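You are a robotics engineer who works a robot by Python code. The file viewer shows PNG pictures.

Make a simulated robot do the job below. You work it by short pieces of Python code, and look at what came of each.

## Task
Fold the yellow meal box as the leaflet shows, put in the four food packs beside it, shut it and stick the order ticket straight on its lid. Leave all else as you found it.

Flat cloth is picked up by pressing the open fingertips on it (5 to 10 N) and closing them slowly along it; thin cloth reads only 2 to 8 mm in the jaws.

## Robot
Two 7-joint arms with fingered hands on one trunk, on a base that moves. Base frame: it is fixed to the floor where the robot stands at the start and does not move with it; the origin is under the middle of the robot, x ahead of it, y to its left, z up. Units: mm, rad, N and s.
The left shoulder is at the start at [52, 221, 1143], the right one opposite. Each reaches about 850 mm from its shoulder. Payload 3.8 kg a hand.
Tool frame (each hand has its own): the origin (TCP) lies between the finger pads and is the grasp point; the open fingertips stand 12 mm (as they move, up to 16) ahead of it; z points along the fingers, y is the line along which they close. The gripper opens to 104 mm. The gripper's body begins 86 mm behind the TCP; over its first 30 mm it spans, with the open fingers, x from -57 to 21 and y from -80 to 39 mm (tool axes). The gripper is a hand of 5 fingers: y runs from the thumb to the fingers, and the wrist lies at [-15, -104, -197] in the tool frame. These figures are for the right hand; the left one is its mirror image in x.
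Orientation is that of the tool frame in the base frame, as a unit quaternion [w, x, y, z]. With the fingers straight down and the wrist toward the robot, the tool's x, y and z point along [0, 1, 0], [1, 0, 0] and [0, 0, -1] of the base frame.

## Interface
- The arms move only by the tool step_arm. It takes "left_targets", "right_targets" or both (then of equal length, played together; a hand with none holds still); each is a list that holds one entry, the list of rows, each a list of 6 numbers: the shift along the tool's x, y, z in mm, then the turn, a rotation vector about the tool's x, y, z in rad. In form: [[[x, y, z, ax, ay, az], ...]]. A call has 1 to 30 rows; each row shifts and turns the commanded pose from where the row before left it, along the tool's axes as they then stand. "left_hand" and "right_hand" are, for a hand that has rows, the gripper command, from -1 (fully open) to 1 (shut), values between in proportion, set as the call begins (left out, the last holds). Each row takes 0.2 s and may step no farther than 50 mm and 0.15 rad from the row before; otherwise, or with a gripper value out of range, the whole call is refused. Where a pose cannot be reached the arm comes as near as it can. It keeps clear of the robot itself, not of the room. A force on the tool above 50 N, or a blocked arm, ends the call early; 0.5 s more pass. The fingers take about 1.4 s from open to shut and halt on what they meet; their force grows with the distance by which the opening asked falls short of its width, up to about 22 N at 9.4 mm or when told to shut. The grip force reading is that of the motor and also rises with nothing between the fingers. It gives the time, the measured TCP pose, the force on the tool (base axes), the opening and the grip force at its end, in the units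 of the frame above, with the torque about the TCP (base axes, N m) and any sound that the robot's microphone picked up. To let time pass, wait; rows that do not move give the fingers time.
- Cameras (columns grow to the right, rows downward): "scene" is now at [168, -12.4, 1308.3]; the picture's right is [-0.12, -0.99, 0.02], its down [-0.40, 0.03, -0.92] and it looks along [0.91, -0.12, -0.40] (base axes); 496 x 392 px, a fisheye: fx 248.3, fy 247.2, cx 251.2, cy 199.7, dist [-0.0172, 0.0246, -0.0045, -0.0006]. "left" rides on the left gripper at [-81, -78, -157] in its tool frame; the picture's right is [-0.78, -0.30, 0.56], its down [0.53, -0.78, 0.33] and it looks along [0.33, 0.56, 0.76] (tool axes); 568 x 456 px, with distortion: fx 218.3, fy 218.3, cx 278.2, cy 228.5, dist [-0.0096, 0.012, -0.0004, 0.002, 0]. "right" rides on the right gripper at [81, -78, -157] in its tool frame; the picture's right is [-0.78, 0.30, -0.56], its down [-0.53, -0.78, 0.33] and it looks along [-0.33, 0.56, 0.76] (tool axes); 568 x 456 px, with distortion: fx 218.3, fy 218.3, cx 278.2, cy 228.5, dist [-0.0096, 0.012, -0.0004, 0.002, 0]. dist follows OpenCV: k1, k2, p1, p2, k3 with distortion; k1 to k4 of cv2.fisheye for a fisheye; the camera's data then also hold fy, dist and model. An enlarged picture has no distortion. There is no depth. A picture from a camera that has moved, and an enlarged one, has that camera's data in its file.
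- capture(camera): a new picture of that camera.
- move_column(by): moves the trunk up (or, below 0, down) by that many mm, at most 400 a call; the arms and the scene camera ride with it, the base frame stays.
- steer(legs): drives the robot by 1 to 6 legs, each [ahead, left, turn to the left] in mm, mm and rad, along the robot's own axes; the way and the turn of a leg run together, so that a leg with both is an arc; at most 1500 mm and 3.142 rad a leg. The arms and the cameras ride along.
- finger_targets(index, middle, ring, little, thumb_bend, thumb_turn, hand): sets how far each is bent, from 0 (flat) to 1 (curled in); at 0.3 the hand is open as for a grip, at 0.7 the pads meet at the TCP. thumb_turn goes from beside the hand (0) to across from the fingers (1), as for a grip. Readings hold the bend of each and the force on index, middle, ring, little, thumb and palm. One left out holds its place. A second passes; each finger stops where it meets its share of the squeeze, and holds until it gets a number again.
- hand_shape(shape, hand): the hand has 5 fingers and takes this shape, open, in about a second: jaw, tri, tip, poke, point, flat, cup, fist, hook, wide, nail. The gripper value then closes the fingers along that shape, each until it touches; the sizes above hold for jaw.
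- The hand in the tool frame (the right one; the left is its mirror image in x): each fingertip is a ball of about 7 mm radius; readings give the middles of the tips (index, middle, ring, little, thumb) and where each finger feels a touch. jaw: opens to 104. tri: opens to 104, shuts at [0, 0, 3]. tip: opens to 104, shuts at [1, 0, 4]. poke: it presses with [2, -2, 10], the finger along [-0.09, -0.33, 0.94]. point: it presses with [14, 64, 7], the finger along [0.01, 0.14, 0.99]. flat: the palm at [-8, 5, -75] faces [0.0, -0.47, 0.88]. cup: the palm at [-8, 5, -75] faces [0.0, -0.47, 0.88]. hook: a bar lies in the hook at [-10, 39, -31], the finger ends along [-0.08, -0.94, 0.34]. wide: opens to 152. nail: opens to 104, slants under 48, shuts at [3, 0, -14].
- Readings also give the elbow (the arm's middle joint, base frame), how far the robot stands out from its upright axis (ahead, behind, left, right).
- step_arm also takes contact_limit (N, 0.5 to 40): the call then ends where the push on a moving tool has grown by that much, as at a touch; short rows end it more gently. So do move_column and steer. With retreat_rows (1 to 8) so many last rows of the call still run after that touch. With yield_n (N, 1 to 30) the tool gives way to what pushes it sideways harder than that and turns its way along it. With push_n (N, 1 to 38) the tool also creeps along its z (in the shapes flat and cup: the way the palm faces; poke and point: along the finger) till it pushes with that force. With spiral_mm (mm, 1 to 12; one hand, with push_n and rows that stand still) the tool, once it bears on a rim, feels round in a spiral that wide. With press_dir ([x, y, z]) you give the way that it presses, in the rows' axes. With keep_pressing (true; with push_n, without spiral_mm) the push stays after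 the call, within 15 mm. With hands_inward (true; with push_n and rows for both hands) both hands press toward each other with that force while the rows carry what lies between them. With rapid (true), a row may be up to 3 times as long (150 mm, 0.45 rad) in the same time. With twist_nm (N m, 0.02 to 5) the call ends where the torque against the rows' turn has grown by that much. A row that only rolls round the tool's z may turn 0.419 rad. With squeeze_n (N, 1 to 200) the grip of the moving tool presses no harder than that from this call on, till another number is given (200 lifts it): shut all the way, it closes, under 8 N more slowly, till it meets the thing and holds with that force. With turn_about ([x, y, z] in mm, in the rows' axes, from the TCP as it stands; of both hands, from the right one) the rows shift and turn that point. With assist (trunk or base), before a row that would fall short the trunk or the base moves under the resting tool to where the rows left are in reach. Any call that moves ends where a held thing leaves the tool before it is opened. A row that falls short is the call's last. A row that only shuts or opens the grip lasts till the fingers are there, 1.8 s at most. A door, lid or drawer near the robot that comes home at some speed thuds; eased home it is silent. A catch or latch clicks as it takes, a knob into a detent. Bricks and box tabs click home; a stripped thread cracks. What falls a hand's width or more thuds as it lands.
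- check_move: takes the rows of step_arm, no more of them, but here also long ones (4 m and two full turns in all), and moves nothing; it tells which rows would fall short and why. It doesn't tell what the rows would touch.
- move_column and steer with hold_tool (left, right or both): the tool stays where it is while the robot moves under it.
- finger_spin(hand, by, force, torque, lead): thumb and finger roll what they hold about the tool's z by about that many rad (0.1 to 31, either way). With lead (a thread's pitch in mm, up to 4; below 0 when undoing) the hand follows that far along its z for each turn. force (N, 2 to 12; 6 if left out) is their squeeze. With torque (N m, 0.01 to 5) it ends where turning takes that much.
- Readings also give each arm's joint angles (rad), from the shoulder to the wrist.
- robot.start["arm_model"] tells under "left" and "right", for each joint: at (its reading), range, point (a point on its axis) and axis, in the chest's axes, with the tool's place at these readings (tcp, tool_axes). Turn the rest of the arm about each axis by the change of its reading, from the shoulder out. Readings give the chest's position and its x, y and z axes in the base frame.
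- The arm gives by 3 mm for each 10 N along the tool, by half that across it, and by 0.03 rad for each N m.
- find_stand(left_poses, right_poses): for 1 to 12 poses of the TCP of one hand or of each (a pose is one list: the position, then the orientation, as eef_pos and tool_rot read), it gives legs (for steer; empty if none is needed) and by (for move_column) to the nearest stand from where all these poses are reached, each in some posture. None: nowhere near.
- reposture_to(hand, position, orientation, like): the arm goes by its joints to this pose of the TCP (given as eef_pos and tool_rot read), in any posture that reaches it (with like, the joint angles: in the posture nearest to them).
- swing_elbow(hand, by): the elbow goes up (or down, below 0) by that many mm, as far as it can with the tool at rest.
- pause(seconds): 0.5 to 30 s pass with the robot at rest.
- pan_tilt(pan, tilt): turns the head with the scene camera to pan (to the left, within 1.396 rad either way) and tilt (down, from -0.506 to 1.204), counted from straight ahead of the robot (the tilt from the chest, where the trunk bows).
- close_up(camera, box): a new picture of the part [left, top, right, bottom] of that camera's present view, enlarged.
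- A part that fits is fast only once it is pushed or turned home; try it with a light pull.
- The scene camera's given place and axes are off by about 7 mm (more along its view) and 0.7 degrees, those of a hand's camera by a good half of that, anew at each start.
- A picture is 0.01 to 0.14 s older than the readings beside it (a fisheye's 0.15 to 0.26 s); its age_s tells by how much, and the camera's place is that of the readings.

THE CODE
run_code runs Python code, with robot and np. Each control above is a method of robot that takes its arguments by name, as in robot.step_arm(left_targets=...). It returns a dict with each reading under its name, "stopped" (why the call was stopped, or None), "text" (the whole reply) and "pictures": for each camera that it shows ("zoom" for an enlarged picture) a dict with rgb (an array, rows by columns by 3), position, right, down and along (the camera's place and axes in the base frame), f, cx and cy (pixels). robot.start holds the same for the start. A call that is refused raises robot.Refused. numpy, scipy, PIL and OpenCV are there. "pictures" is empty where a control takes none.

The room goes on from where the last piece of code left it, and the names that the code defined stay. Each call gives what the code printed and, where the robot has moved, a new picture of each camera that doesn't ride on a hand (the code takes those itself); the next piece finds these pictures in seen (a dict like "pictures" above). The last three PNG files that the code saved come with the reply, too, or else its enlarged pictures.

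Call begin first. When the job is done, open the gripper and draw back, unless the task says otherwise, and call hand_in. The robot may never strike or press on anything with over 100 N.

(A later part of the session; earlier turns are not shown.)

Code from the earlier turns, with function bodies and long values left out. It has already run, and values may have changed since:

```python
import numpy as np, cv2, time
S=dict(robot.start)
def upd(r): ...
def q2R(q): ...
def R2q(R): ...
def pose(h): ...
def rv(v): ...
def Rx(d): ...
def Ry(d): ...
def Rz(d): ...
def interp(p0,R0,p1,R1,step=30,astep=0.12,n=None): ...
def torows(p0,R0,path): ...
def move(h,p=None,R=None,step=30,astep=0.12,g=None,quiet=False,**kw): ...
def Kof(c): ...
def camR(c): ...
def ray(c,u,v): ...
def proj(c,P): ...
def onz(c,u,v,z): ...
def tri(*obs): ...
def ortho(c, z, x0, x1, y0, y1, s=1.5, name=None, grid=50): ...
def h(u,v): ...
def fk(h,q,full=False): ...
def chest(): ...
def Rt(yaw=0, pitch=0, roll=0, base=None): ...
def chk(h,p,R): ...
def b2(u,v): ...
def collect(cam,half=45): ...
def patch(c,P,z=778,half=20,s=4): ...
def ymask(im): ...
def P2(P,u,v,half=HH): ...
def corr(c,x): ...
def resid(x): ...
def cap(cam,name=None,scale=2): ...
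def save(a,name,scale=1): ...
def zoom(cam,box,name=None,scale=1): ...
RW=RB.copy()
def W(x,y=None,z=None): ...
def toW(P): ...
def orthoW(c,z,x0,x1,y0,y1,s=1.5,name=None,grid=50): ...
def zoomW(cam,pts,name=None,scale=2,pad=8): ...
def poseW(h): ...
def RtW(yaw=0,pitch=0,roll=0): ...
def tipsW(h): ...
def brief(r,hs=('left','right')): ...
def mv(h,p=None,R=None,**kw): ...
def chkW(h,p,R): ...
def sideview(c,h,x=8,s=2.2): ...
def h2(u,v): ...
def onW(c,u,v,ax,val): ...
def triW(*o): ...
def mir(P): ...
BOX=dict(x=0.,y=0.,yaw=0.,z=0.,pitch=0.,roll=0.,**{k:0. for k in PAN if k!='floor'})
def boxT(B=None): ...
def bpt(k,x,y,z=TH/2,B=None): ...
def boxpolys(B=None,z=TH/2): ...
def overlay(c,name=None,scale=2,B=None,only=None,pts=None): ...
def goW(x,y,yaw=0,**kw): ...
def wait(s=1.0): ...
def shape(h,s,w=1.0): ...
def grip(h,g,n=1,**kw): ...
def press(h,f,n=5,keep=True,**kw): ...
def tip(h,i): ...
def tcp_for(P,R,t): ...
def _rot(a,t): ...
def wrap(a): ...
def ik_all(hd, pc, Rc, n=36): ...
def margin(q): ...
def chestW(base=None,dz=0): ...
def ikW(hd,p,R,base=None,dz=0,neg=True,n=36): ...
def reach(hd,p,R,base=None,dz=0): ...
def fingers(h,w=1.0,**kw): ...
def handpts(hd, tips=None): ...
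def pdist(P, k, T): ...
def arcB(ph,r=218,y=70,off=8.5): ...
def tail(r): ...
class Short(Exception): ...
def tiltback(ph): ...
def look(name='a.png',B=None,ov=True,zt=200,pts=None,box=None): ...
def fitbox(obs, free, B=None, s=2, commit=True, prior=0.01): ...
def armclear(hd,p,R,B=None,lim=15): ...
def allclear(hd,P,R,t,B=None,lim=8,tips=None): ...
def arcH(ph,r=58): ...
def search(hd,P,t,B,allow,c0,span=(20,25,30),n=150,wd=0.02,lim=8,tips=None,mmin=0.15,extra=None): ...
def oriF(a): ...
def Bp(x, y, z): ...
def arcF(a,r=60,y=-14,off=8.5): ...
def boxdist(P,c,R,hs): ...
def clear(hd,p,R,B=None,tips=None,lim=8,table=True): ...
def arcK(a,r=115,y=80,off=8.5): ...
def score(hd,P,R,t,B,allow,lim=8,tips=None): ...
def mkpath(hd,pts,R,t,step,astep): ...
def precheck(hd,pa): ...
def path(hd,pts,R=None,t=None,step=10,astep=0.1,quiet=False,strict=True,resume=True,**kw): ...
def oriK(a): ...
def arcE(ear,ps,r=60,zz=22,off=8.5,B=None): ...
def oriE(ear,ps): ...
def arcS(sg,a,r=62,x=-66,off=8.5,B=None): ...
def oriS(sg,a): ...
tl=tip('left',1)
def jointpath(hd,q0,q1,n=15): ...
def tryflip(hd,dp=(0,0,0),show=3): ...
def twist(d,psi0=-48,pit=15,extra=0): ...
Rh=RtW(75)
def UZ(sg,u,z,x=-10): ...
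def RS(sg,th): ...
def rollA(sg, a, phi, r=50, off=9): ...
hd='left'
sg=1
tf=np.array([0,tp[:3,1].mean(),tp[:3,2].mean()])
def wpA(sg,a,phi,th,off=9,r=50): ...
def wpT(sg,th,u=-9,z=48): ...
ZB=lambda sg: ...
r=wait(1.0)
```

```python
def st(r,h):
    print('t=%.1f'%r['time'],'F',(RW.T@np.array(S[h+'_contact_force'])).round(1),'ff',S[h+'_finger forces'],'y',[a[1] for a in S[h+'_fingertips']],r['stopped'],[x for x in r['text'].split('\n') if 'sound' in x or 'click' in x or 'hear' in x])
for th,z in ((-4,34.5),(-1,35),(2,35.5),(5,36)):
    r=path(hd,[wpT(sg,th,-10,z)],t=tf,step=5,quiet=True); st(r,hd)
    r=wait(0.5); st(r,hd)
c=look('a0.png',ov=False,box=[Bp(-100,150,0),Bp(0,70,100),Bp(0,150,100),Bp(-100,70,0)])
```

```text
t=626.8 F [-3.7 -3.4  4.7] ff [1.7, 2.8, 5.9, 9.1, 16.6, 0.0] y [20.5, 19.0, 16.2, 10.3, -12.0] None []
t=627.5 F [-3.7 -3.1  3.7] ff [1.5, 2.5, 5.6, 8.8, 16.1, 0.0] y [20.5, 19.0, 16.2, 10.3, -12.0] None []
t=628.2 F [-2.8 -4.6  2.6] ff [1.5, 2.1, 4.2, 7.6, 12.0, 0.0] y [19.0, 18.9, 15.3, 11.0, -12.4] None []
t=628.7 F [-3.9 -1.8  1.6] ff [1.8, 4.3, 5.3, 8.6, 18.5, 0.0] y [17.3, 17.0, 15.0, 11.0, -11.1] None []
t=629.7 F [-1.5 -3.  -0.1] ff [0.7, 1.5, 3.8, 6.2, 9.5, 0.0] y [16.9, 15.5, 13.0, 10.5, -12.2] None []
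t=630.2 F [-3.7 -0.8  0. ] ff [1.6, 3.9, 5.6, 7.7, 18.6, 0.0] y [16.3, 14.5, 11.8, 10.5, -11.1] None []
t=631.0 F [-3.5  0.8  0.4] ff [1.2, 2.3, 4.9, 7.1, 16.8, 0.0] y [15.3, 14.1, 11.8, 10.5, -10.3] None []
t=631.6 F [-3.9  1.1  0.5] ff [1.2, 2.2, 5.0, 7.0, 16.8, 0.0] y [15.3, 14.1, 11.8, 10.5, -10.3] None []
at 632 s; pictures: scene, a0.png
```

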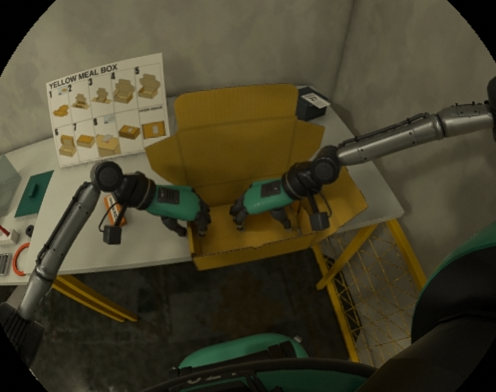

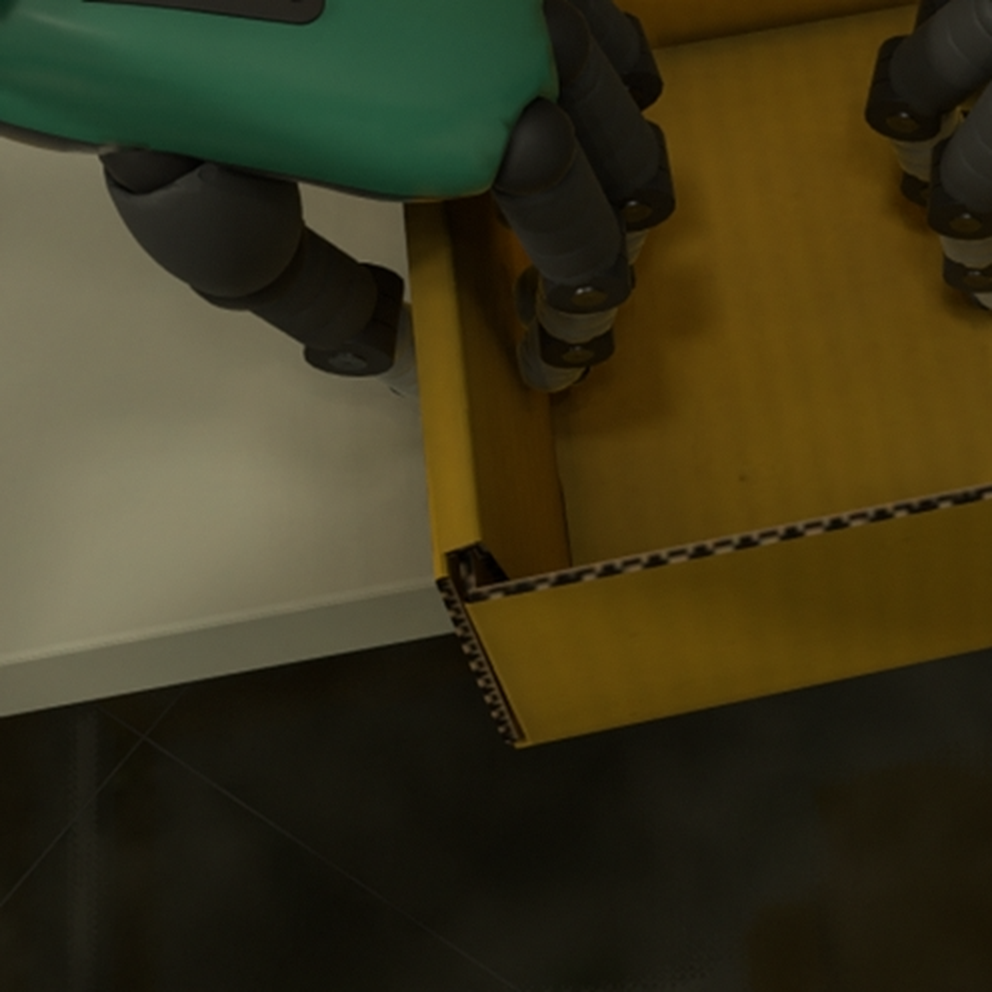

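```python
r=upd(robot.finger_targets(hand=hd,index=0.9,middle=0.9,ring=0.9,little=0.5,thumb_bend=0.75)); st(r,hd); print(tail(r))
r=wait(1.0); st(r,hd); print(tail(r))
for th,z in ((8,36),(11,36.5)):
    r=path(hd,[wpT(sg,th,-10,z)],t=tf,step=5,quiet=True); st(r,hd); print(tail(r))
    r=wait(0.5); st(r,hd)
c=look('a0.png',ov=False,box=[Bp(-100,150,0),Bp(0,70,100),Bp(0,150,100),Bp(-100,70,0)])
cr=cap('right','a1.png')
```

```text
t=632.9 F [-2.5  0.1  0.3] ff [4.2, 2.6, 5.7, 0.0, 12.7, 0.1] y [9.9, 10.2, 8.9, 34.0, -9.0] None []
['left_mean force: [-1.91, 0.52, -0.51]', 'left_touch: [[-5.8, 4.9, 2.9], [11.0, 3.8, 5.3], [26.7, 2.9, -3.8], -, [-0.6, -3.3, 3.0]]', 'right_mean force: [1.47, -0.02, 10.85]', 'right_still pressing with: 9', 'right_touch: [[10.1, 38.0, 13.5], [-8.6, 39.5, 11.8], -, -, -]']
t=633.9 F [-1.8 -0.4 -0.4] ff [4.3, 2.7, 5.8, 0.0, 12.9, 0.0] y [9.9, 10.2, 8.9, 34.0, -8.9] None []
['left_mean force: [-1.46, 0.32, 0.21]', 'left_touch: [[-6.3, 6.6, 2.9], [11.0, 3.7, 4.7], [27.0, 4.7, -4.1], -, [-0.7, -4.1, 3.9]]', 'right_mean force: [1.33, 0.53, 8.67]', 'right_still pressing with: 9', 'right_touch: [[10.1, 38.0, 12.4], [-10.8, 39.6, 12.2], -, -, -]']
t=635.2 F [-0.6  1.1  0.1] ff [4.2, 2.3, 5.6, 0.0, 13.4, 0.0] y [11.7, 9.6, 8.9, 34.0, -8.9] None []
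['left_touch: [[-7.3, 6.3, 3.3], [11.4, 3.3, 5.5], [27.4, 4.1, -3.4], -, [-0.7, -4.9, 3.4]]', 'right_still pressing with: 9', 'right_touch: [[10.5, 38.2, 10.9], [-9.1, 39.3, 11.6], -, -, -]']
t=635.7 F [ 1.   1.8 -0.7] ff [4.4, 2.4, 5.6, 0.0, 12.9, 0.0] y [11.7, 9.6, 8.9, 34.0, -8.9] None []
t=636.6 F [ 0.1 -1.4 -1.7] ff [4.9, 2.9, 6.9, 0.0, 12.4, 0.0] y [11.7, 10.1, 10.2, 34.0, -8.9] None []
['left_touch: [[-7.1, 5.9, 2.6], [10.7, 5.4, 4.6], [26.9, 5.1, -4.5], -, [-1.6, -4.1, 5.0]]', 'right_still pressing with: 9', 'right_touch: [[11.9, 39.3, 11.4], [-9.2, 38.6, 11.5], -, -, -]']
t=637.1 F [ 0.5 -2.7 -0.8] ff [5.0, 2.9, 7.0, 0.0, 12.3, 0.0] y [11.7, 10.1, 10.2, 34.0, -8.7] None []
at 637 s; pictures: scene, a0.png, a1.png
```

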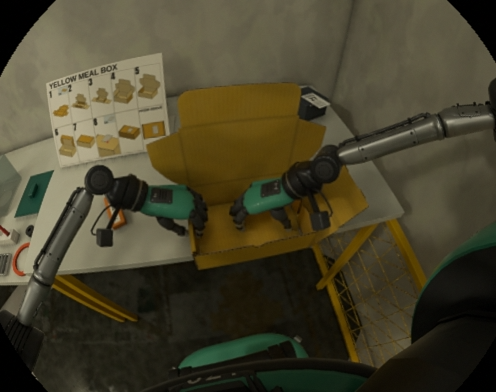

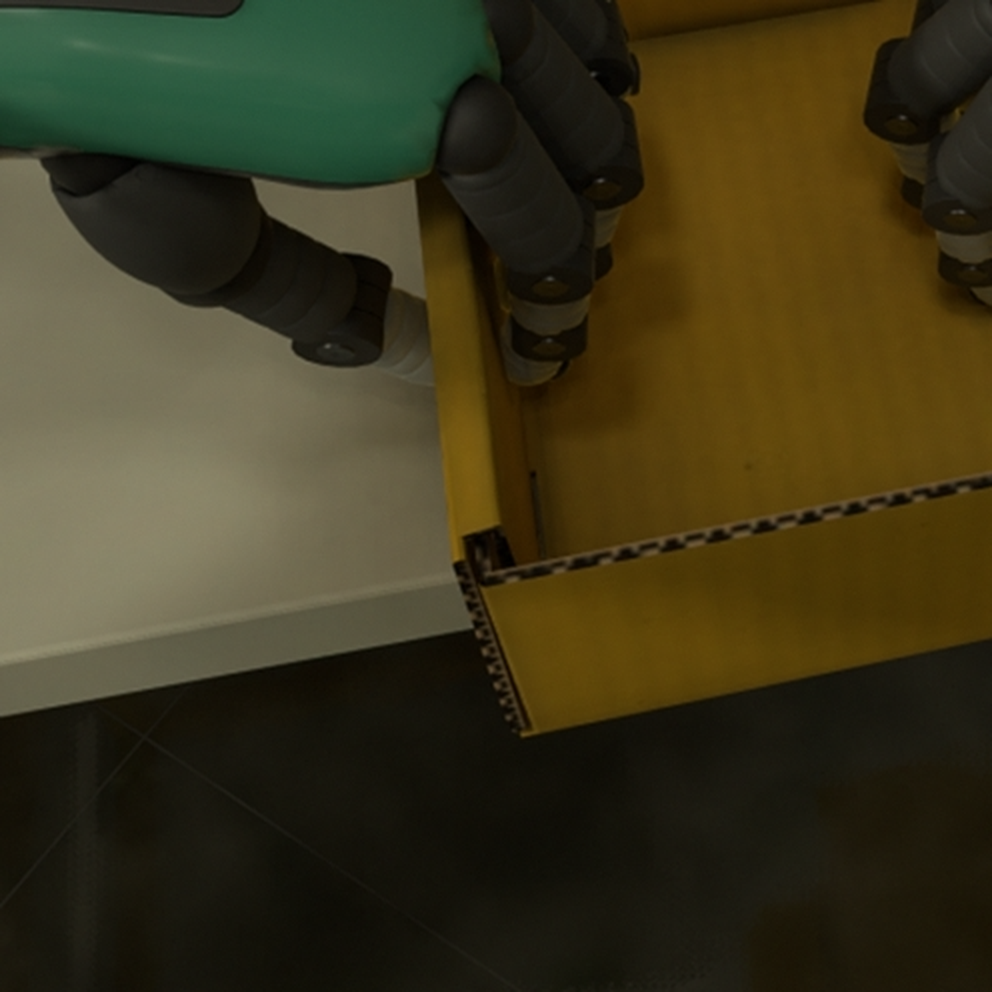

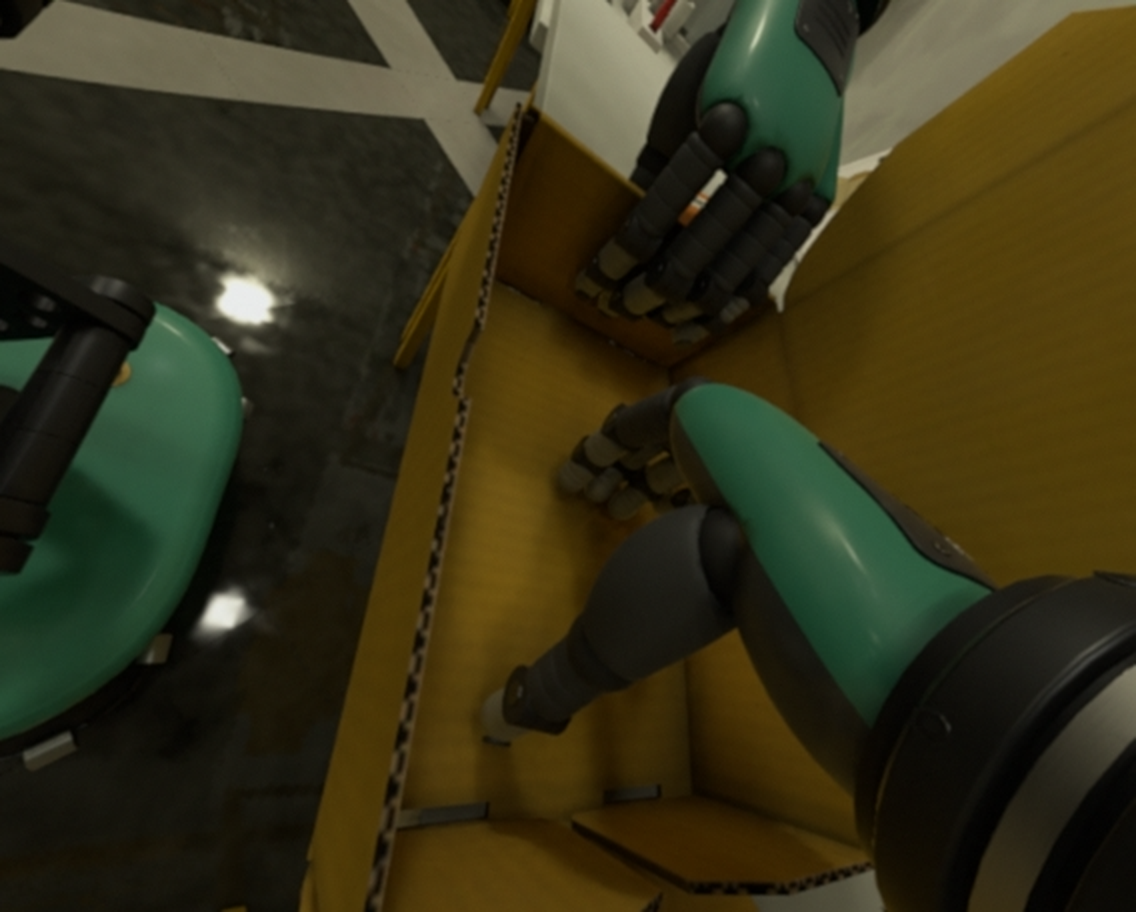

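```python
print(list(S.keys())[-8:])
for th,z in ((5,35),(0,33),(-4,31)):
    r=path(hd,[wpT(sg,th,-10,z)],t=tf,step=5,quiet=True); st(r,hd); print([k for k in r if k not in ('text',) and not k.startswith(('left_','right_'))])
r=wait(0.5); st(r,hd)
z=zoomW('right',[Bp(-78,120,0),Bp(78,120,0),Bp(0,90,0),Bp(0,120,40)],'a1.png')
```

```text
['cut short', 'left_still pressing with', 'stopped in row 14 (left hand)', 'stopped in row 13 (left hand)', 'stopped in row 1 (left hand)', 'stopped in row 4 (right hand)', 'stopped in row 6 (left hand)', 'stopped in row 6 (right hand)']
t=638.2 F [-0.8 -1.1  0.9] ff [4.6, 3.2, 5.2, 0.1, 11.7, 0.0] y [11.7, 10.1, 8.9, 34.0, -8.7] None []
['stopped', 'time', "left joints allow a turn about the tool's z of", 'trunk travel left (down, up)', 'robot x, y, heading', 'stands out', 'chest position', 'chest axes', 'head pan, tilt', 'pictures']
t=640.0 F [ 0.8 -0.8  2.2] ff [4.9, 3.6, 4.9, 0.1, 13.9, 0.1] y [11.7, 10.1, 8.1, 34.0, -9.0] None []
['stopped', 'time', "left joints allow a turn about the tool's z of", 'trunk travel left (down, up)', 'robot x, y, heading', 'stands out', 'chest position', 'chest axes', 'head pan, tilt', 'pictures']
t=640.9 F [ 0.3 -1.8  8.2] ff [6.2, 4.4, 4.5, 0.0, 14.4, 0.0] y [9.9, 8.8, 6.9, 34.0, -9.0] None ['heard: click, click']
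['stopped', 'time', "left joints allow a turn about the tool's z of", 'trunk travel left (down, up)', 'robot x, y, heading', 'stands out', 'chest position', 'chest axes', 'head pan, tilt', 'heard', 'pictures']
t=641.5 F [ 1.3 -1.5  7.8] ff [5.9, 4.1, 4.4, 0.1, 13.5, 0.0] y [9.9, 8.8, 6.9, 35.6, -9.0] None []
at 641 s; pictures: scene, a1.png
```

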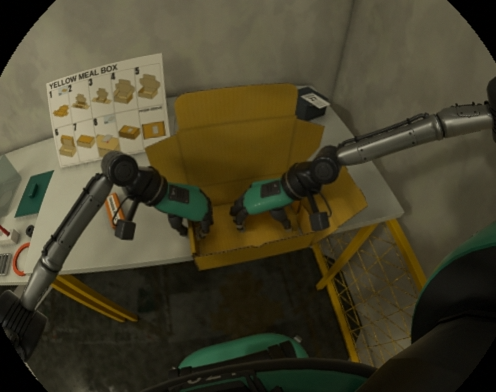

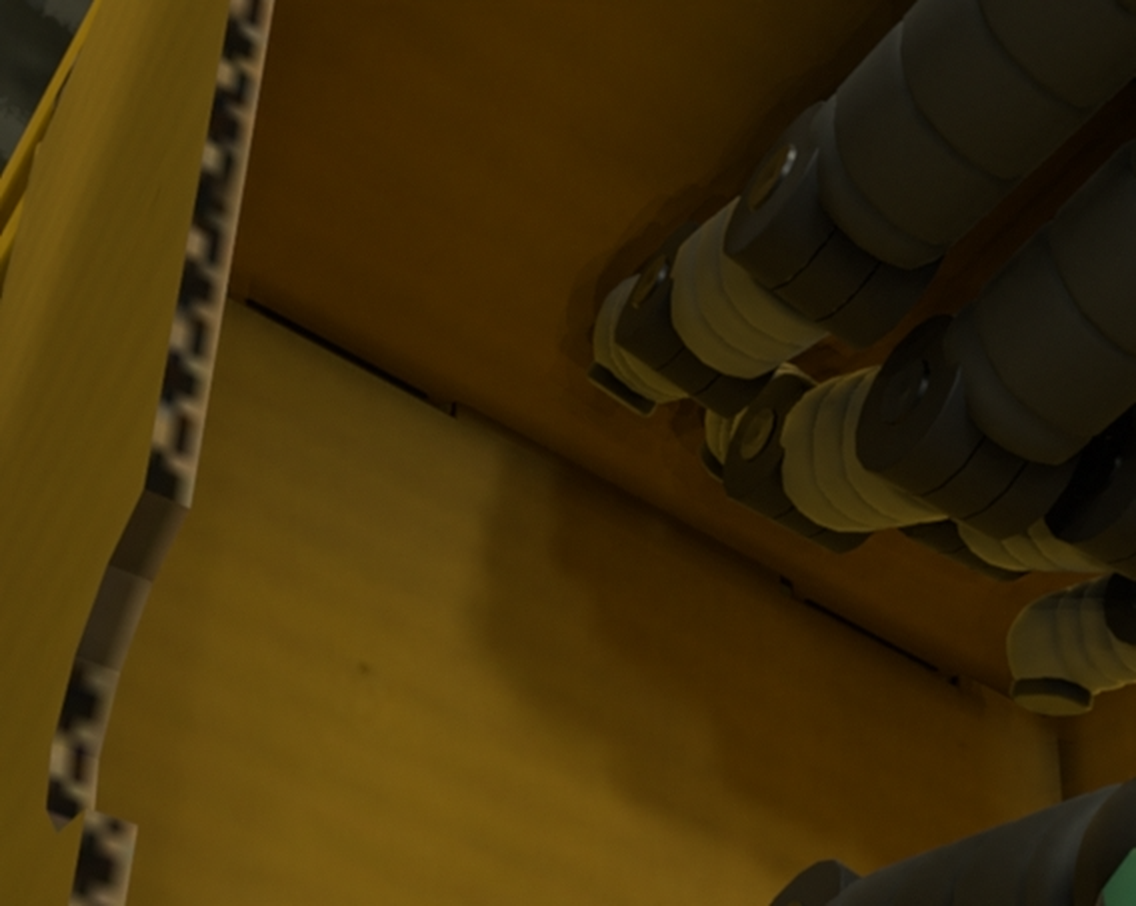

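```python
p,R=poseW('right')
pts=[(p+[0,0,30],R),(np.array([-77,10,100.]),Rh),(np.array([-80,-90,160.]),RtW(85,18)),(np.array([-150,-175,190.]),RtW(80,32))]
path('right',pts,step=25,astep=0.14)
p,R=poseW('left')
path('left',[p+[0,0,1.5],(p+[40,62,1.5],Rz(-1)@R)],step=8)
c=look('a0.png',ov=False,box=[[-200,-260,0],[-200,330,0],[200,-160,220],[200,300,220]])
```

```text
t=645.0 stopped=None ['left_touch: [[-7.1, 6.7, 3.9], [11.5, 4.6, 6.3], [27.4, 2.5, -5.0], -, [-0.4, -4.5, 1.8]]']
 right pW=[-150.4 -173.   188.9] z=[ 0.09  0.51 -0.86] y=[0.15 0.85 0.51] F=[-0.4 -0.1 -0.6] w=88.8 ff=[0.1, 0.0, 0.0, 0.1, 0.1, 0.0]
  pt [-150.4 -173.   188.9] q [-0.747, 1.009, 0.909, 2.08, 2.379, -1.323, -1.325]
t=647.7 stopped=None ['left_touch: [[-7.1, 6.7, 3.5], [10.0, 3.0, 6.0], [25.9, -0.9, -6.3], -, [-1.4, -3.7, 1.7]]']
 left pW=[-49.9 207.4  34.6] z=[ 0.    0.07 -1.  ] y=[-0.05 -1.   -0.07] F=[-0.7 -1.6  2.3] w=6.1 ff=[6.5, 2.5, 4.5, 0.1, 12.9, 0.0]
  pt [-49.9 207.4  34.6] q [0.829, 0.531, -0.798, 1.649, 1.318, -1.463, -0.96]
at 648 s; pictures: scene, a0.png
```

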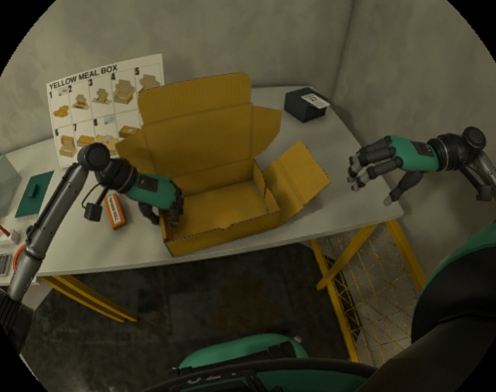

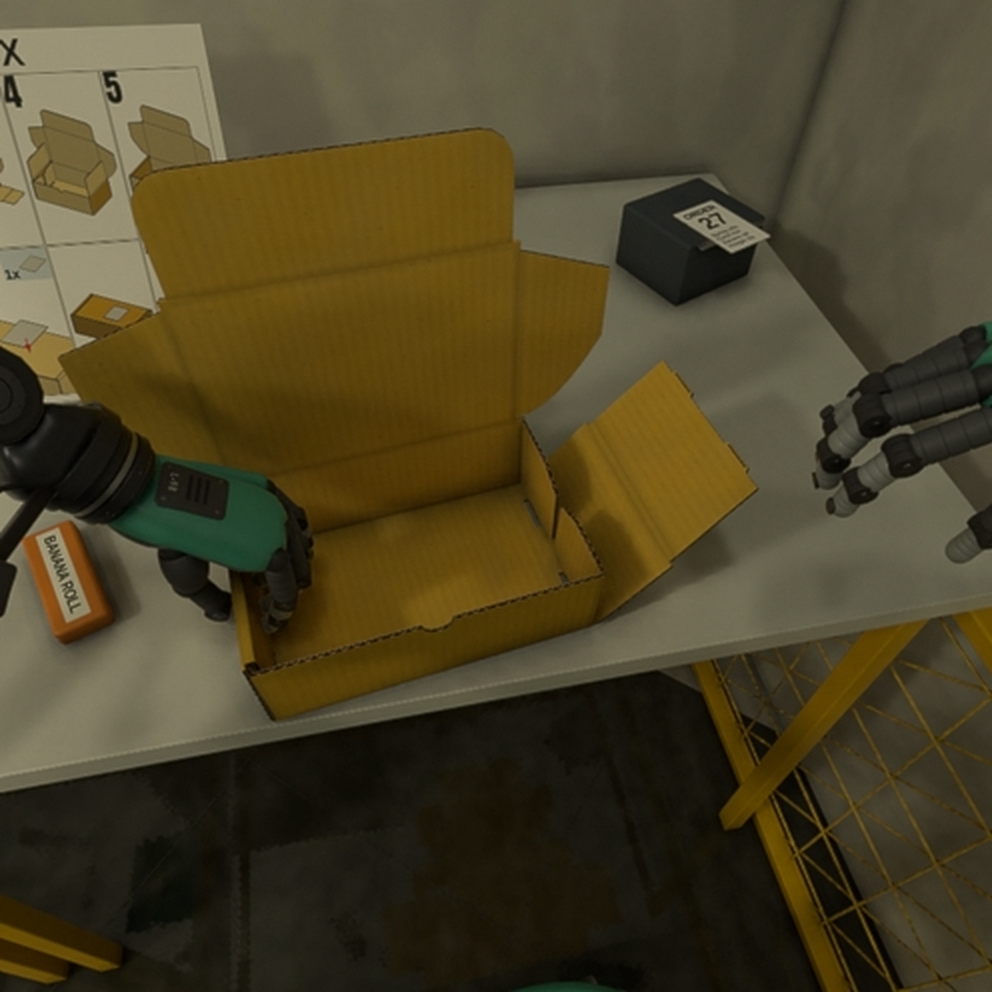

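```python
BOX.update(sideL=90,stripL=90,inL=90,feL=90,beL=90,x=-25,y=85,yaw=9)
obs=[(c,'front',-156,120,250,673),(c,'front',-156,-120,603,574),(c,'inR',-73,-284,757,487),(c,'inR',73,-284,665,362),(c,'lid',311,111,161,300),(c,'lid',311,-111,520,241),(c,'dustL',281,181,60,355),(c,'dustR',281,-181,608,268),(c,'floor',-78.5,123.5,275,720,0)]
fitbox(obs,['x','y','yaw','front','back','lid','sideR','dustL'])
fingers('left',0.5,index=0.48,middle=0.48,ring=0.48,little=0.45,thumb_bend=0.45)
p,R=poseW('left'); path('left',[p+[0,0,70]],step=15,quiet=True)
fingers('left',0,thumb_bend=0.2)
RhL=Rz(BOX['yaw'])@RtW(-72)
path('left',[(Bp(5,5,110),RhL),(Bp(5,5,18),RhL)],t=tl,step=20,quiet=True)
path('left',[Bp(5,5,6)],t=tl,step=3,contact_limit=4,quiet=True)
press('left',9,3)
c=look('a0.png')
```

```text
{'x': -22.5, 'y': 89.7, 'yaw': 8.4, 'front': 86.0, 'back': 94.2, 'lid': -8.6, 'sideR': 44.5, 'dustL': -10.7} res [0.5 0.8 1.5 0.7 0.3 1.9 0.2 1.6 0.9]
left [0.48, 0.48, 0.48, 0.46, 0.47, 1.0] [[-5.4, 35.8, 4.2], [11.6, 36.1, 4.4], [26.8, 35.9, -0.2], [42.8, 41.1, -11.4], [0.1, -39.6, 3.3]]
left [0.48, 0.48, 0.48, 0.46, 0.26, 0.96] [[-5.4, 35.8, 4.2], [11.6, 36.1, 4.4], [26.8, 35.9, -0.2], [42.8, 41.1, -11.4], [-0.8, -65.3, -0.4]]
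t=655.7 stopped=stopped in row 4 (left hand): the force on the tool changed by as much as was asked; the commanded pose now lies on the row's line, as far along as the tool got ['left_touch: [-, [7.3, 34.8, 12.3], -, -, -]', "stopped in row 4 (left hand): the force on the tool changed by as much as was asked; the commanded pose now lies on the row's line, as far along as the tool got"]
 left pW=[-44.4 123.6  16.4] z=[-0.  0. -1.] y=[ 0.44 -0.9  -0.  ] F=[-0.2 -0.   1.6] w=88.5 ff=[0.1, 2.0, 0.0, 0.0, 0.0, 0.0]
  pt [-18.9  95.9  12.1] q [0.726, 0.435, -0.871, 1.766, 0.937, -1.196, -0.33]
t=656.8 stopped=None ['left_mean force: [0.12, 0.34, 5.97]', 'left_still pressing with: 9', 'left_touch: [[-8.7, 37.0, 11.5], [7.9, 34.9, 11.7], -, -, -]', 'right_mean force: [-0.21, 0.22, 0.02]']
 left pW=[-43.1 119.7  15.8] z=[ 0.01 -0.01 -1.  ] y=[ 0.45 -0.89  0.01] F=[-0.4  0.   9.9] w=86.9 ff=[5.6, 3.4, 0.0, 0.0, 0.0, 0.0]
at 657 s; pictures: scene, a0.png
```

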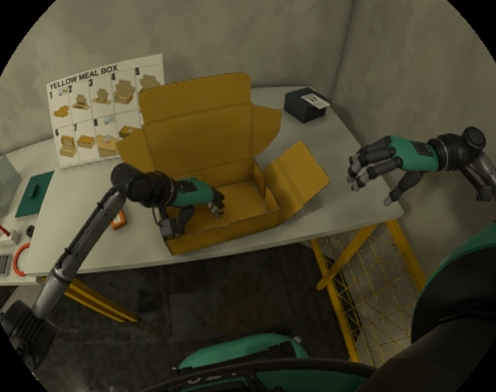

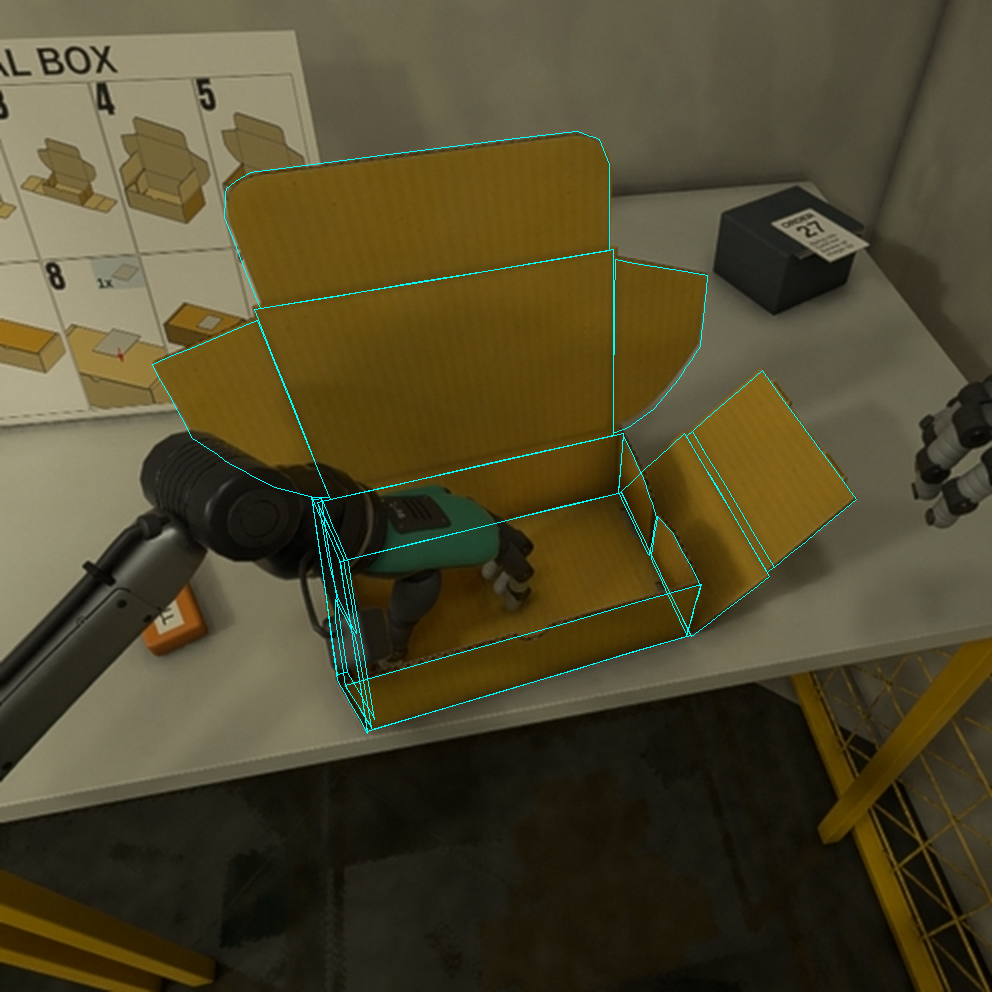

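```python
BOX.update(back=91.5,lid=-4.5)
hd='right'; sg=-1
fingers(hd,1.2,index=0.19,middle=0.21,ring=0.18,little=0.2,thumb_bend=0.66,thumb_turn=1.0)
tp=np.array(S[hd+'_fingertips'],float); tf=np.array([0,tp[:3,1].mean(),tp[:3,2].mean()]); tt=np.array([0,*tp[4,1:]])
for a,phi,th,off in ((44,0,54,22),(44,0,54,9),(60,0,54,9),(75,0,54,9),(90,0,52,9),(90,58,46,9)):
    P,R=wpA(sg,a,phi,th,off,r=54); B=dict(BOX); B.update(sideR=a,stripR=phi/2,inR=phi/2); p=tcp_for(P,R,tf)
    print(a,phi,P.round(),reach(hd,p,R),clear(hd,p,R,B))
for th in (22,-8):
    P,R=wpT(sg,th); print(th,reach(hd,tcp_for(P,R,tf),R))
```

```text
right [0.2, 0.21, 0.18, 0.23, 0.65, 1.0] [[7.3, 71.2, -2.9], [-10.9, 74.4, 0.9], [-28.8, 76.5, -5.9], [-45.7, 60.6, -22.2], [-0.5, -14.6, 3.4]]
44 0 [   2. -148.   82.] D=649 wrist=[  56. -405.   52.] none {'table/thp': 4, 'table/thd': -1}
44 0 [   1. -139.   92.] D=639 wrist=[  54. -396.   62.] none {'inR/f0d': 3, 'inR/f1d': 0, 'inR/f2d': -1}
60 0 [  -3. -110.  117.] D=612 wrist=[  50. -368.   87.] m=0.12 q=[ 0.95  0.77 -0.99  0.57  2.72 -1.89 -2.01] el=[-234. -284.  231.] {'inR/f0d': 3, 'inR/f1d': -1, 'inR/f2d': 0}
75 0 [ -8. -78. 133.] D=588 wrist=[  45. -335.  103.] m=0.24 q=[ 0.75  0.78 -0.63  0.86  2.53 -1.76 -1.85] el=[-264. -296.  209.] {'inR/f0d': 3, 'inR/f1d': -2, 'inR/f2d': 1}
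90 0 [-13. -43. 140.] D=564 wrist=[  40. -301.  120.] m=0.36 q=[ 0.66  0.79 -0.52  1.06  2.46 -1.65 -1.76] el=[-280. -299.  199.] {'inR/f0d': 2, 'inR/f1d': -3, 'inR/f2d': 2}
90 58 [-21.  10. 122.] D=539 wrist=[  32. -249.  129.] m=0.50 q=[ 0.58  0.74 -0.46  1.24  2.29 -1.51 -1.67] el=[-290. -291.  183.] {'sideR/thd': 4, 'inR/f0d': 0, 'inR/f1d': -3, 'inR/f2d': 4}
22 D=492 wrist=[  25. -197.  200.] m=0.75 q=[ 0.77  0.93 -0.78  1.51  2.09 -1.26 -1.45] el=[-277. -325.  233.]
-8 D=455 wrist=[  11. -101.  259.] m=0.82 q=[ 1.47  0.97 -1.6   1.7   1.85 -1.07 -1.02] el=[-223. -322.  330.]
at 659 s; pictures: scene
```

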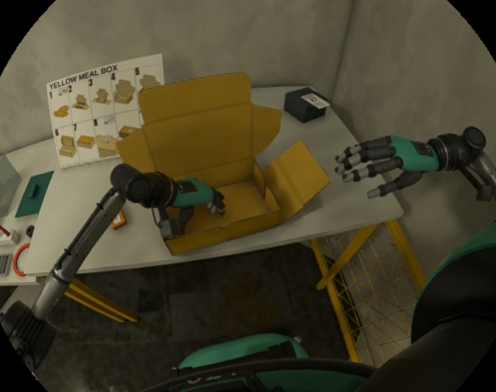

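```python
def wpA2(sg,a,phi,th,off=9,r=50,dy=0):
    P,R=wpA(sg,a,phi,th,off,r); return (P,Rz(sg*dy)@R)
seq=[(44,0,53,22,62,24),(44,0,53,11,60,24),(56,0,54,10,56,20),(68,0,54,10,53,14),(80,0,53,9,51,7),(90,0,52,9,50,2),(90,20,50,9,50,0),(90,40,48,9,50,0),(90,58,46,9,50,0)]
for w in seq[:5]:
    P,R=wpA2(sg,*w); B=dict(BOX); B.update(sideR=w[0]); p=tcp_for(P,R,tf); print(w,reach(hd,p,R),clear(hd,p,R,B))
P,R=wpA2(sg,*seq[0])
pts=[(P+[-70,-40,50],Rz(-5)@R),(P+[-5,-25,8],R),(P,R)]
pa=mkpath(hd,pts,None,tf,20,0.14); print([clear(hd,a,b) for a,b in pa if clear(hd,a,b)]); print(precheck(hd,pa))
```

```text
(44, 0, 53, 22, 62, 24) D=569 wrist=[ -53. -411.   62.] m=0.45 q=[ 0.28  0.77 -0.04  1.02  2.37 -1.55 -1.84] el=[-348. -312.  169.] {'table/thd': 6}
(44, 0, 53, 11, 60, 24) D=560 wrist=[ -54. -402.   69.] m=0.48 q=[ 0.25  0.75 -0.    1.09  2.36 -1.53 -1.81] el=[-356. -311.  166.] {'inR/f0d': 3, 'inR/f1d': 5}
(56, 0, 54, 10, 56, 20) D=552 wrist=[ -40. -380.   83.] m=0.46 q=[ 0.27  0.73 -0.    1.15  2.33 -1.55 -1.75] el=[-351. -305.  162.] {'inR/f0d': 2, 'inR/f1d': 3}
(68, 0, 54, 10, 53, 14) D=552 wrist=[ -16. -357.   96.] m=0.43 q=[ 0.37  0.8  -0.2   1.15  2.43 -1.54 -1.77] el=[-332. -314.  178.] {'inR/f0d': 2, 'inR/f1d': 2, 'inR/f2d': 8}
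(80, 0, 53, 9, 51, 7) D=556 wrist=[  12. -328.  108.] m=0.39 q=[ 0.48  0.75 -0.27  1.13  2.37 -1.62 -1.72] el=[-309. -300.  178.] {'inR/f0d': 2, 'inR/f1d': -1, 'inR/f2d': 4}
[{'table/thd': 6}]
every row is in reach
at 659 s; pictures: scene
```

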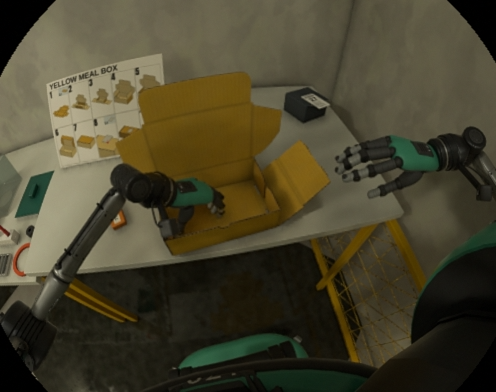

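```python
path(hd,pts,t=tf,step=20,astep=0.14)
path(hd,[wpA2(sg,*w) for w in seq[1:5]],t=tf,step=10)
c=look('a0.png',B=dict(BOX,sideR=80))
```

```text
t=662.6 stopped=None ['left_still pressing with: 9', 'left_touch: [[-9.2, 37.3, 12.6], [7.6, 33.4, 11.6], -, -, -]']
 right pW=[  -7.4 -193.1   25.2] z=[ 0.21  0.77 -0.6 ] y=[0.16 0.58 0.8 ] F=[1.  0.4 0. ] w=71.9 ff=[0.0, 0.0, 0.1, 0.0, 0.0, 0.1]
  pt [   4.3 -152.1   85.8] q [0.295, 0.716, 0.031, 1.007, 2.288, -1.587, -1.815]
t=665.6 stopped=None ['left_still pressing with: 9', 'left_touch: [-, [8.9, 34.0, 12.3], -, -, -]', 'right_touch: [-, [-6.0, 78.7, 5.7], -, -, -]']
 right pW=[  -9.7 -108.4   72.3] z=[-0.02  0.8  -0.6 ] y=[-0.02  0.6   0.8 ] F=[ 0.7 -0.8 -0.1] w=72.9 ff=[0.0, 0.7, 0.0, 0.0, 0.1, 0.0]
  pt [-10.8 -66.4 133.3] q [0.466, 0.672, -0.133, 1.114, 2.246, -1.681, -1.676]
at 666 s; pictures: scene, a0.png
```

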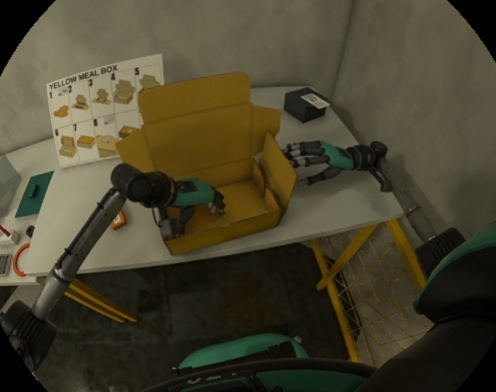

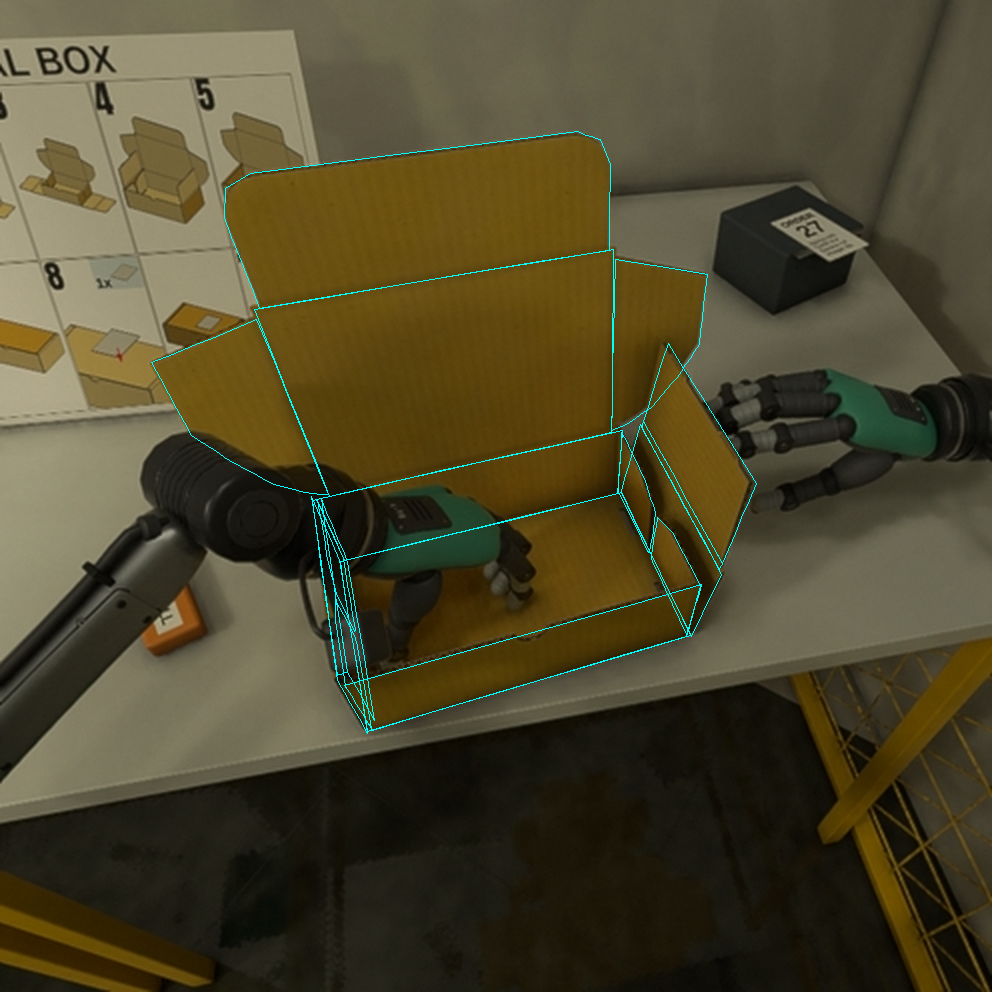

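```python
path(hd,[wpA2(sg,*w) for w in seq[5:]]+[wpT(sg,44,-9,50),wpT(sg,33,-9,50),wpT(sg,24,-9,49)],t=tf,step=9)
c=look('a0.png',ov=False,box=ZB(sg))
```

```text
t=669.5 stopped=None ['left_still pressing with: 9', 'left_touch: [[-9.3, 37.8, 10.7], [7.7, 35.3, 11.0], -, -, -]', 'right_touch: [-, [-8.4, 74.6, 5.1], -, -, -]']
 right pW=[-13.  -32.6  60.2] z=[-0.05  0.4  -0.91] y=[-0.13  0.9   0.41] F=[-1.1 -1.   1.4] w=72.8 ff=[0.0, 1.8, 0.1, 0.1, 0.0, 0.0]
  pt [-22.8  33.3  92.6] q [0.571, 0.733, -0.387, 1.492, 1.854, -1.457, -1.386]
at 671 s; pictures: scene, a0.png
```

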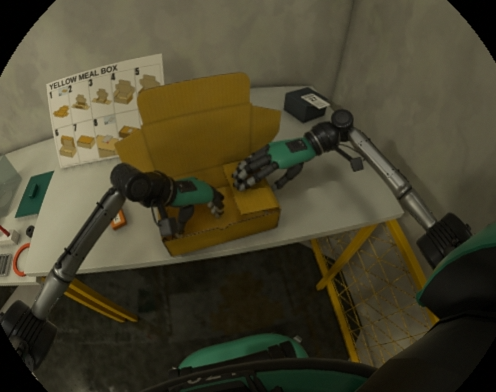

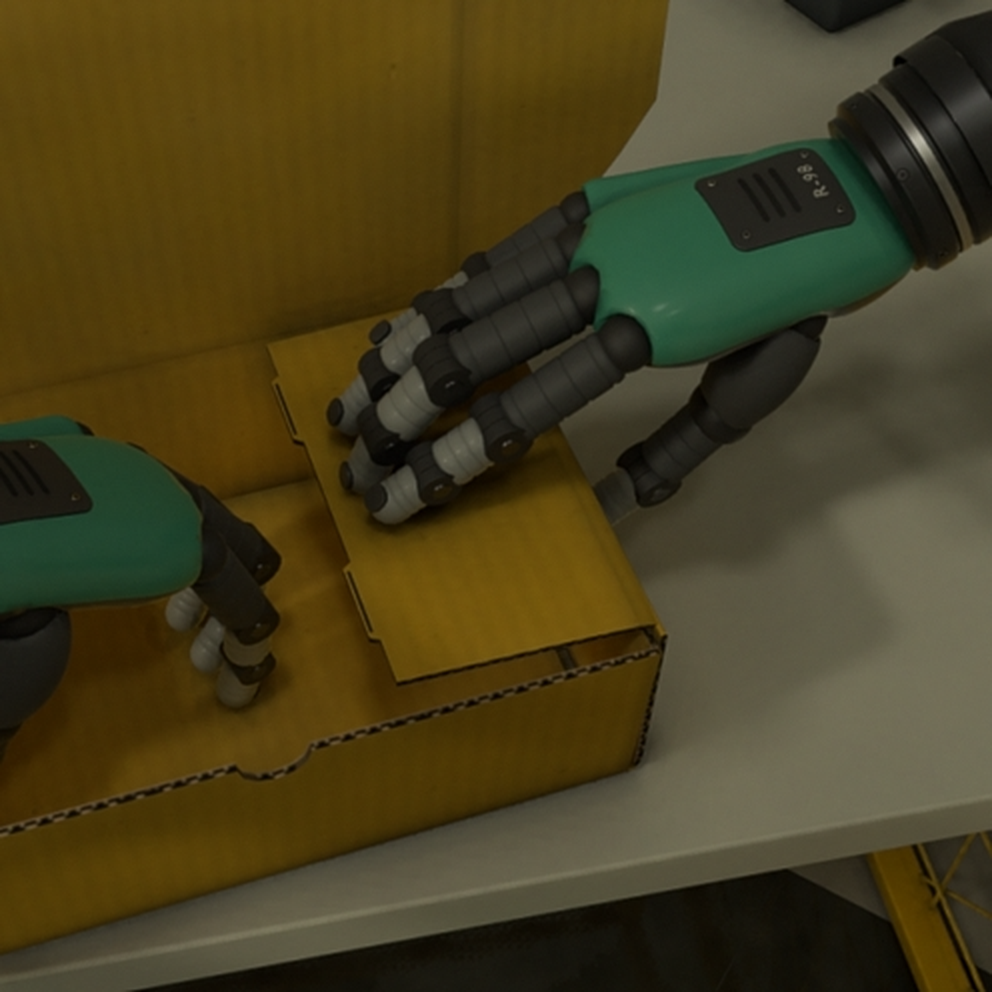

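```python
r=fingers(hd,0.5,index=0.38,middle=0.39,ring=0.38,little=0.3); st(r,hd)
r=fingers(hd,0,index=0.42,middle=0.43,ring=0.42,little=0.3); st(r,hd)
r=path(hd,[wpT(sg,12,-9,48),wpT(sg,2,-9,47),wpT(sg,-6,-9,46)],t=tf,step=8,quiet=True); st(r,hd)
r=fingers(hd,0.5,index=0.53,middle=0.53,ring=0.53,little=0.35); st(r,hd)
r=path(hd,[wpT(sg,-6,-10,33)],t=tf,step=5,quiet=True); st(r,hd)
c=look('a0.png',ov=False,box=ZB(sg))
```

```text
right [0.35, 0.38, 0.38, 0.3, 0.7, 1.0] [[6.4, 51.6, 4.5], [-14.6, 49.4, 1.9], [-28.2, 49.3, 1.2], [-42.9, 57.0, -18.7], [1.1, -7.6, 2.4]]
t=671.8 F [ 0.9 -0.4 -0.2] ff [1.8, 0.6, 0.0, 0.0, 2.5, 0.0] y [51.6, 49.4, 49.3, 57.0, -7.6] None []
right [0.34, 0.43, 0.42, 0.3, 0.65, 1.0] [[6.7, 54.9, 3.7], [-10.3, 41.6, 4.6], [-26.8, 43.8, 1.9], [-42.9, 57.0, -18.7], [0.7, -11.4, 0.4]]
t=674.0 F [0.2 0.5 0.4] ff [0.0, 2.5, 0.0, 0.1, 2.5, 0.0] y [54.9, 41.6, 43.8, 57.0, -11.4] None []
(resumed)
t=677.3 F [1.  1.4 1.1] ff [0.0, 1.7, 0.0, 0.0, 0.1, 0.0] y [54.9, 41.9, 43.8, 57.0, -12.1] None []
right [0.55, 0.55, 0.55, 0.36, 0.66, 1.0] [[6.0, 27.5, 3.7], [-12.7, 27.1, 2.7], [-27.1, 26.6, 0.4], [-43.4, 52.9, -16.1], [-0.4, -12.1, 3.6]]
t=678.9 F [-0.2 -0.   0.9] ff [1.4, 1.4, 0.0, 0.1, 2.4, 0.0] y [27.5, 27.1, 26.6, 52.9, -12.1] None []
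t=680.9 F [-1.5  2.7  3.5] ff [1.6, 1.6, 0.1, 0.1, 0.2, 0.0] y [24.5, 25.2, 26.6, 52.9, -14.4] None []
at 681 s; pictures: scene, a0.png
```

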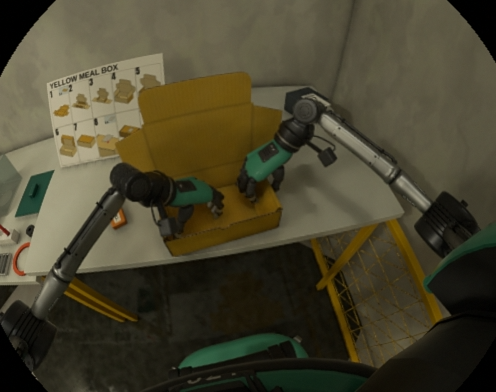

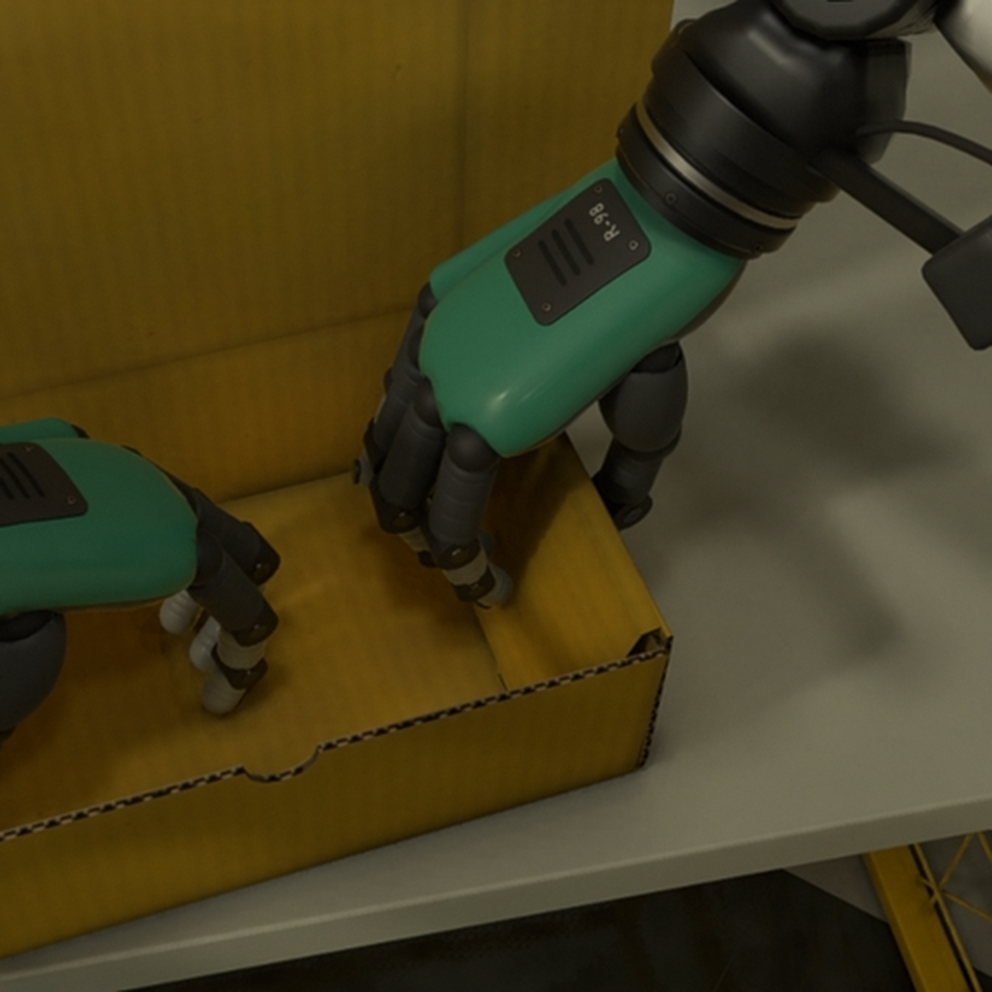

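```python
r=upd(robot.finger_targets(hand=hd,index=0.9,middle=0.9,ring=0.9,little=0.45,thumb_bend=0.75)); st(r,hd)
r=wait(0.7); st(r,hd)
for th,z in ((-2,34.5),(2,35.5),(6,36)):
    r=path(hd,[wpT(sg,th,-10,z)],t=tf,step=5,quiet=True); st(r,hd)
    r=upd(robot.finger_targets(hand=hd,index=0.9,middle=0.9,ring=0.9,thumb_bend=0.75)); st(r,hd)
    gap=S[hd+'_fingertips'][1][1]-S[hd+'_fingertips'][4][1]
    if gap<20: break
c=look('a0.png',ov=False,box=ZB(sg))
```

```text
t=682.3 F [ 0.5 -1.2  6.1] ff [4.0, 5.2, 6.7, 0.0, 16.2, 0.0] y [24.3, 24.7, 20.6, 40.7, -12.1] None []
t=683.1 F [ 1.5 -1.1  4.9] ff [3.9, 5.0, 6.4, 0.0, 16.4, 0.0] y [24.3, 24.7, 20.5, 40.7, -11.4] None []
t=683.8 F [ 0.6 -2.3  8.5] ff [3.2, 4.2, 7.3, 0.0, 16.6, 0.0] y [24.4, 24.7, 20.5, 40.7, -11.4] None []
t=685.1 F [ 2.2 -3.   8.3] ff [4.8, 6.5, 6.0, 0.0, 17.2, 0.1] y [21.5, 22.6, 20.2, 41.6, -11.1] None []
t=686.0 F [ 2.5 -0.5  6. ] ff [4.1, 5.8, 6.8, 0.0, 17.2, 0.0] y [23.2, 23.0, 20.6, 41.6, -10.4] None []
t=687.3 F [2.1 2.1 4.7] ff [4.7, 5.9, 5.9, 0.0, 13.4, 0.1] y [20.4, 21.0, 19.1, 41.6, -12.7] None []
t=688.2 F [ 3.2  1.5 -0.6] ff [4.5, 4.3, 4.3, 0.1, 13.5, 0.0] y [20.4, 19.4, 19.1, 41.6, -12.1] None []
t=689.5 F [-1.3 -0.8  3.1] ff [5.1, 5.0, 5.4, 0.1, 16.4, 0.1] y [18.5, 18.8, 16.8, 41.6, -13.1] None []
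at 690 s; pictures: scene, a0.png
```

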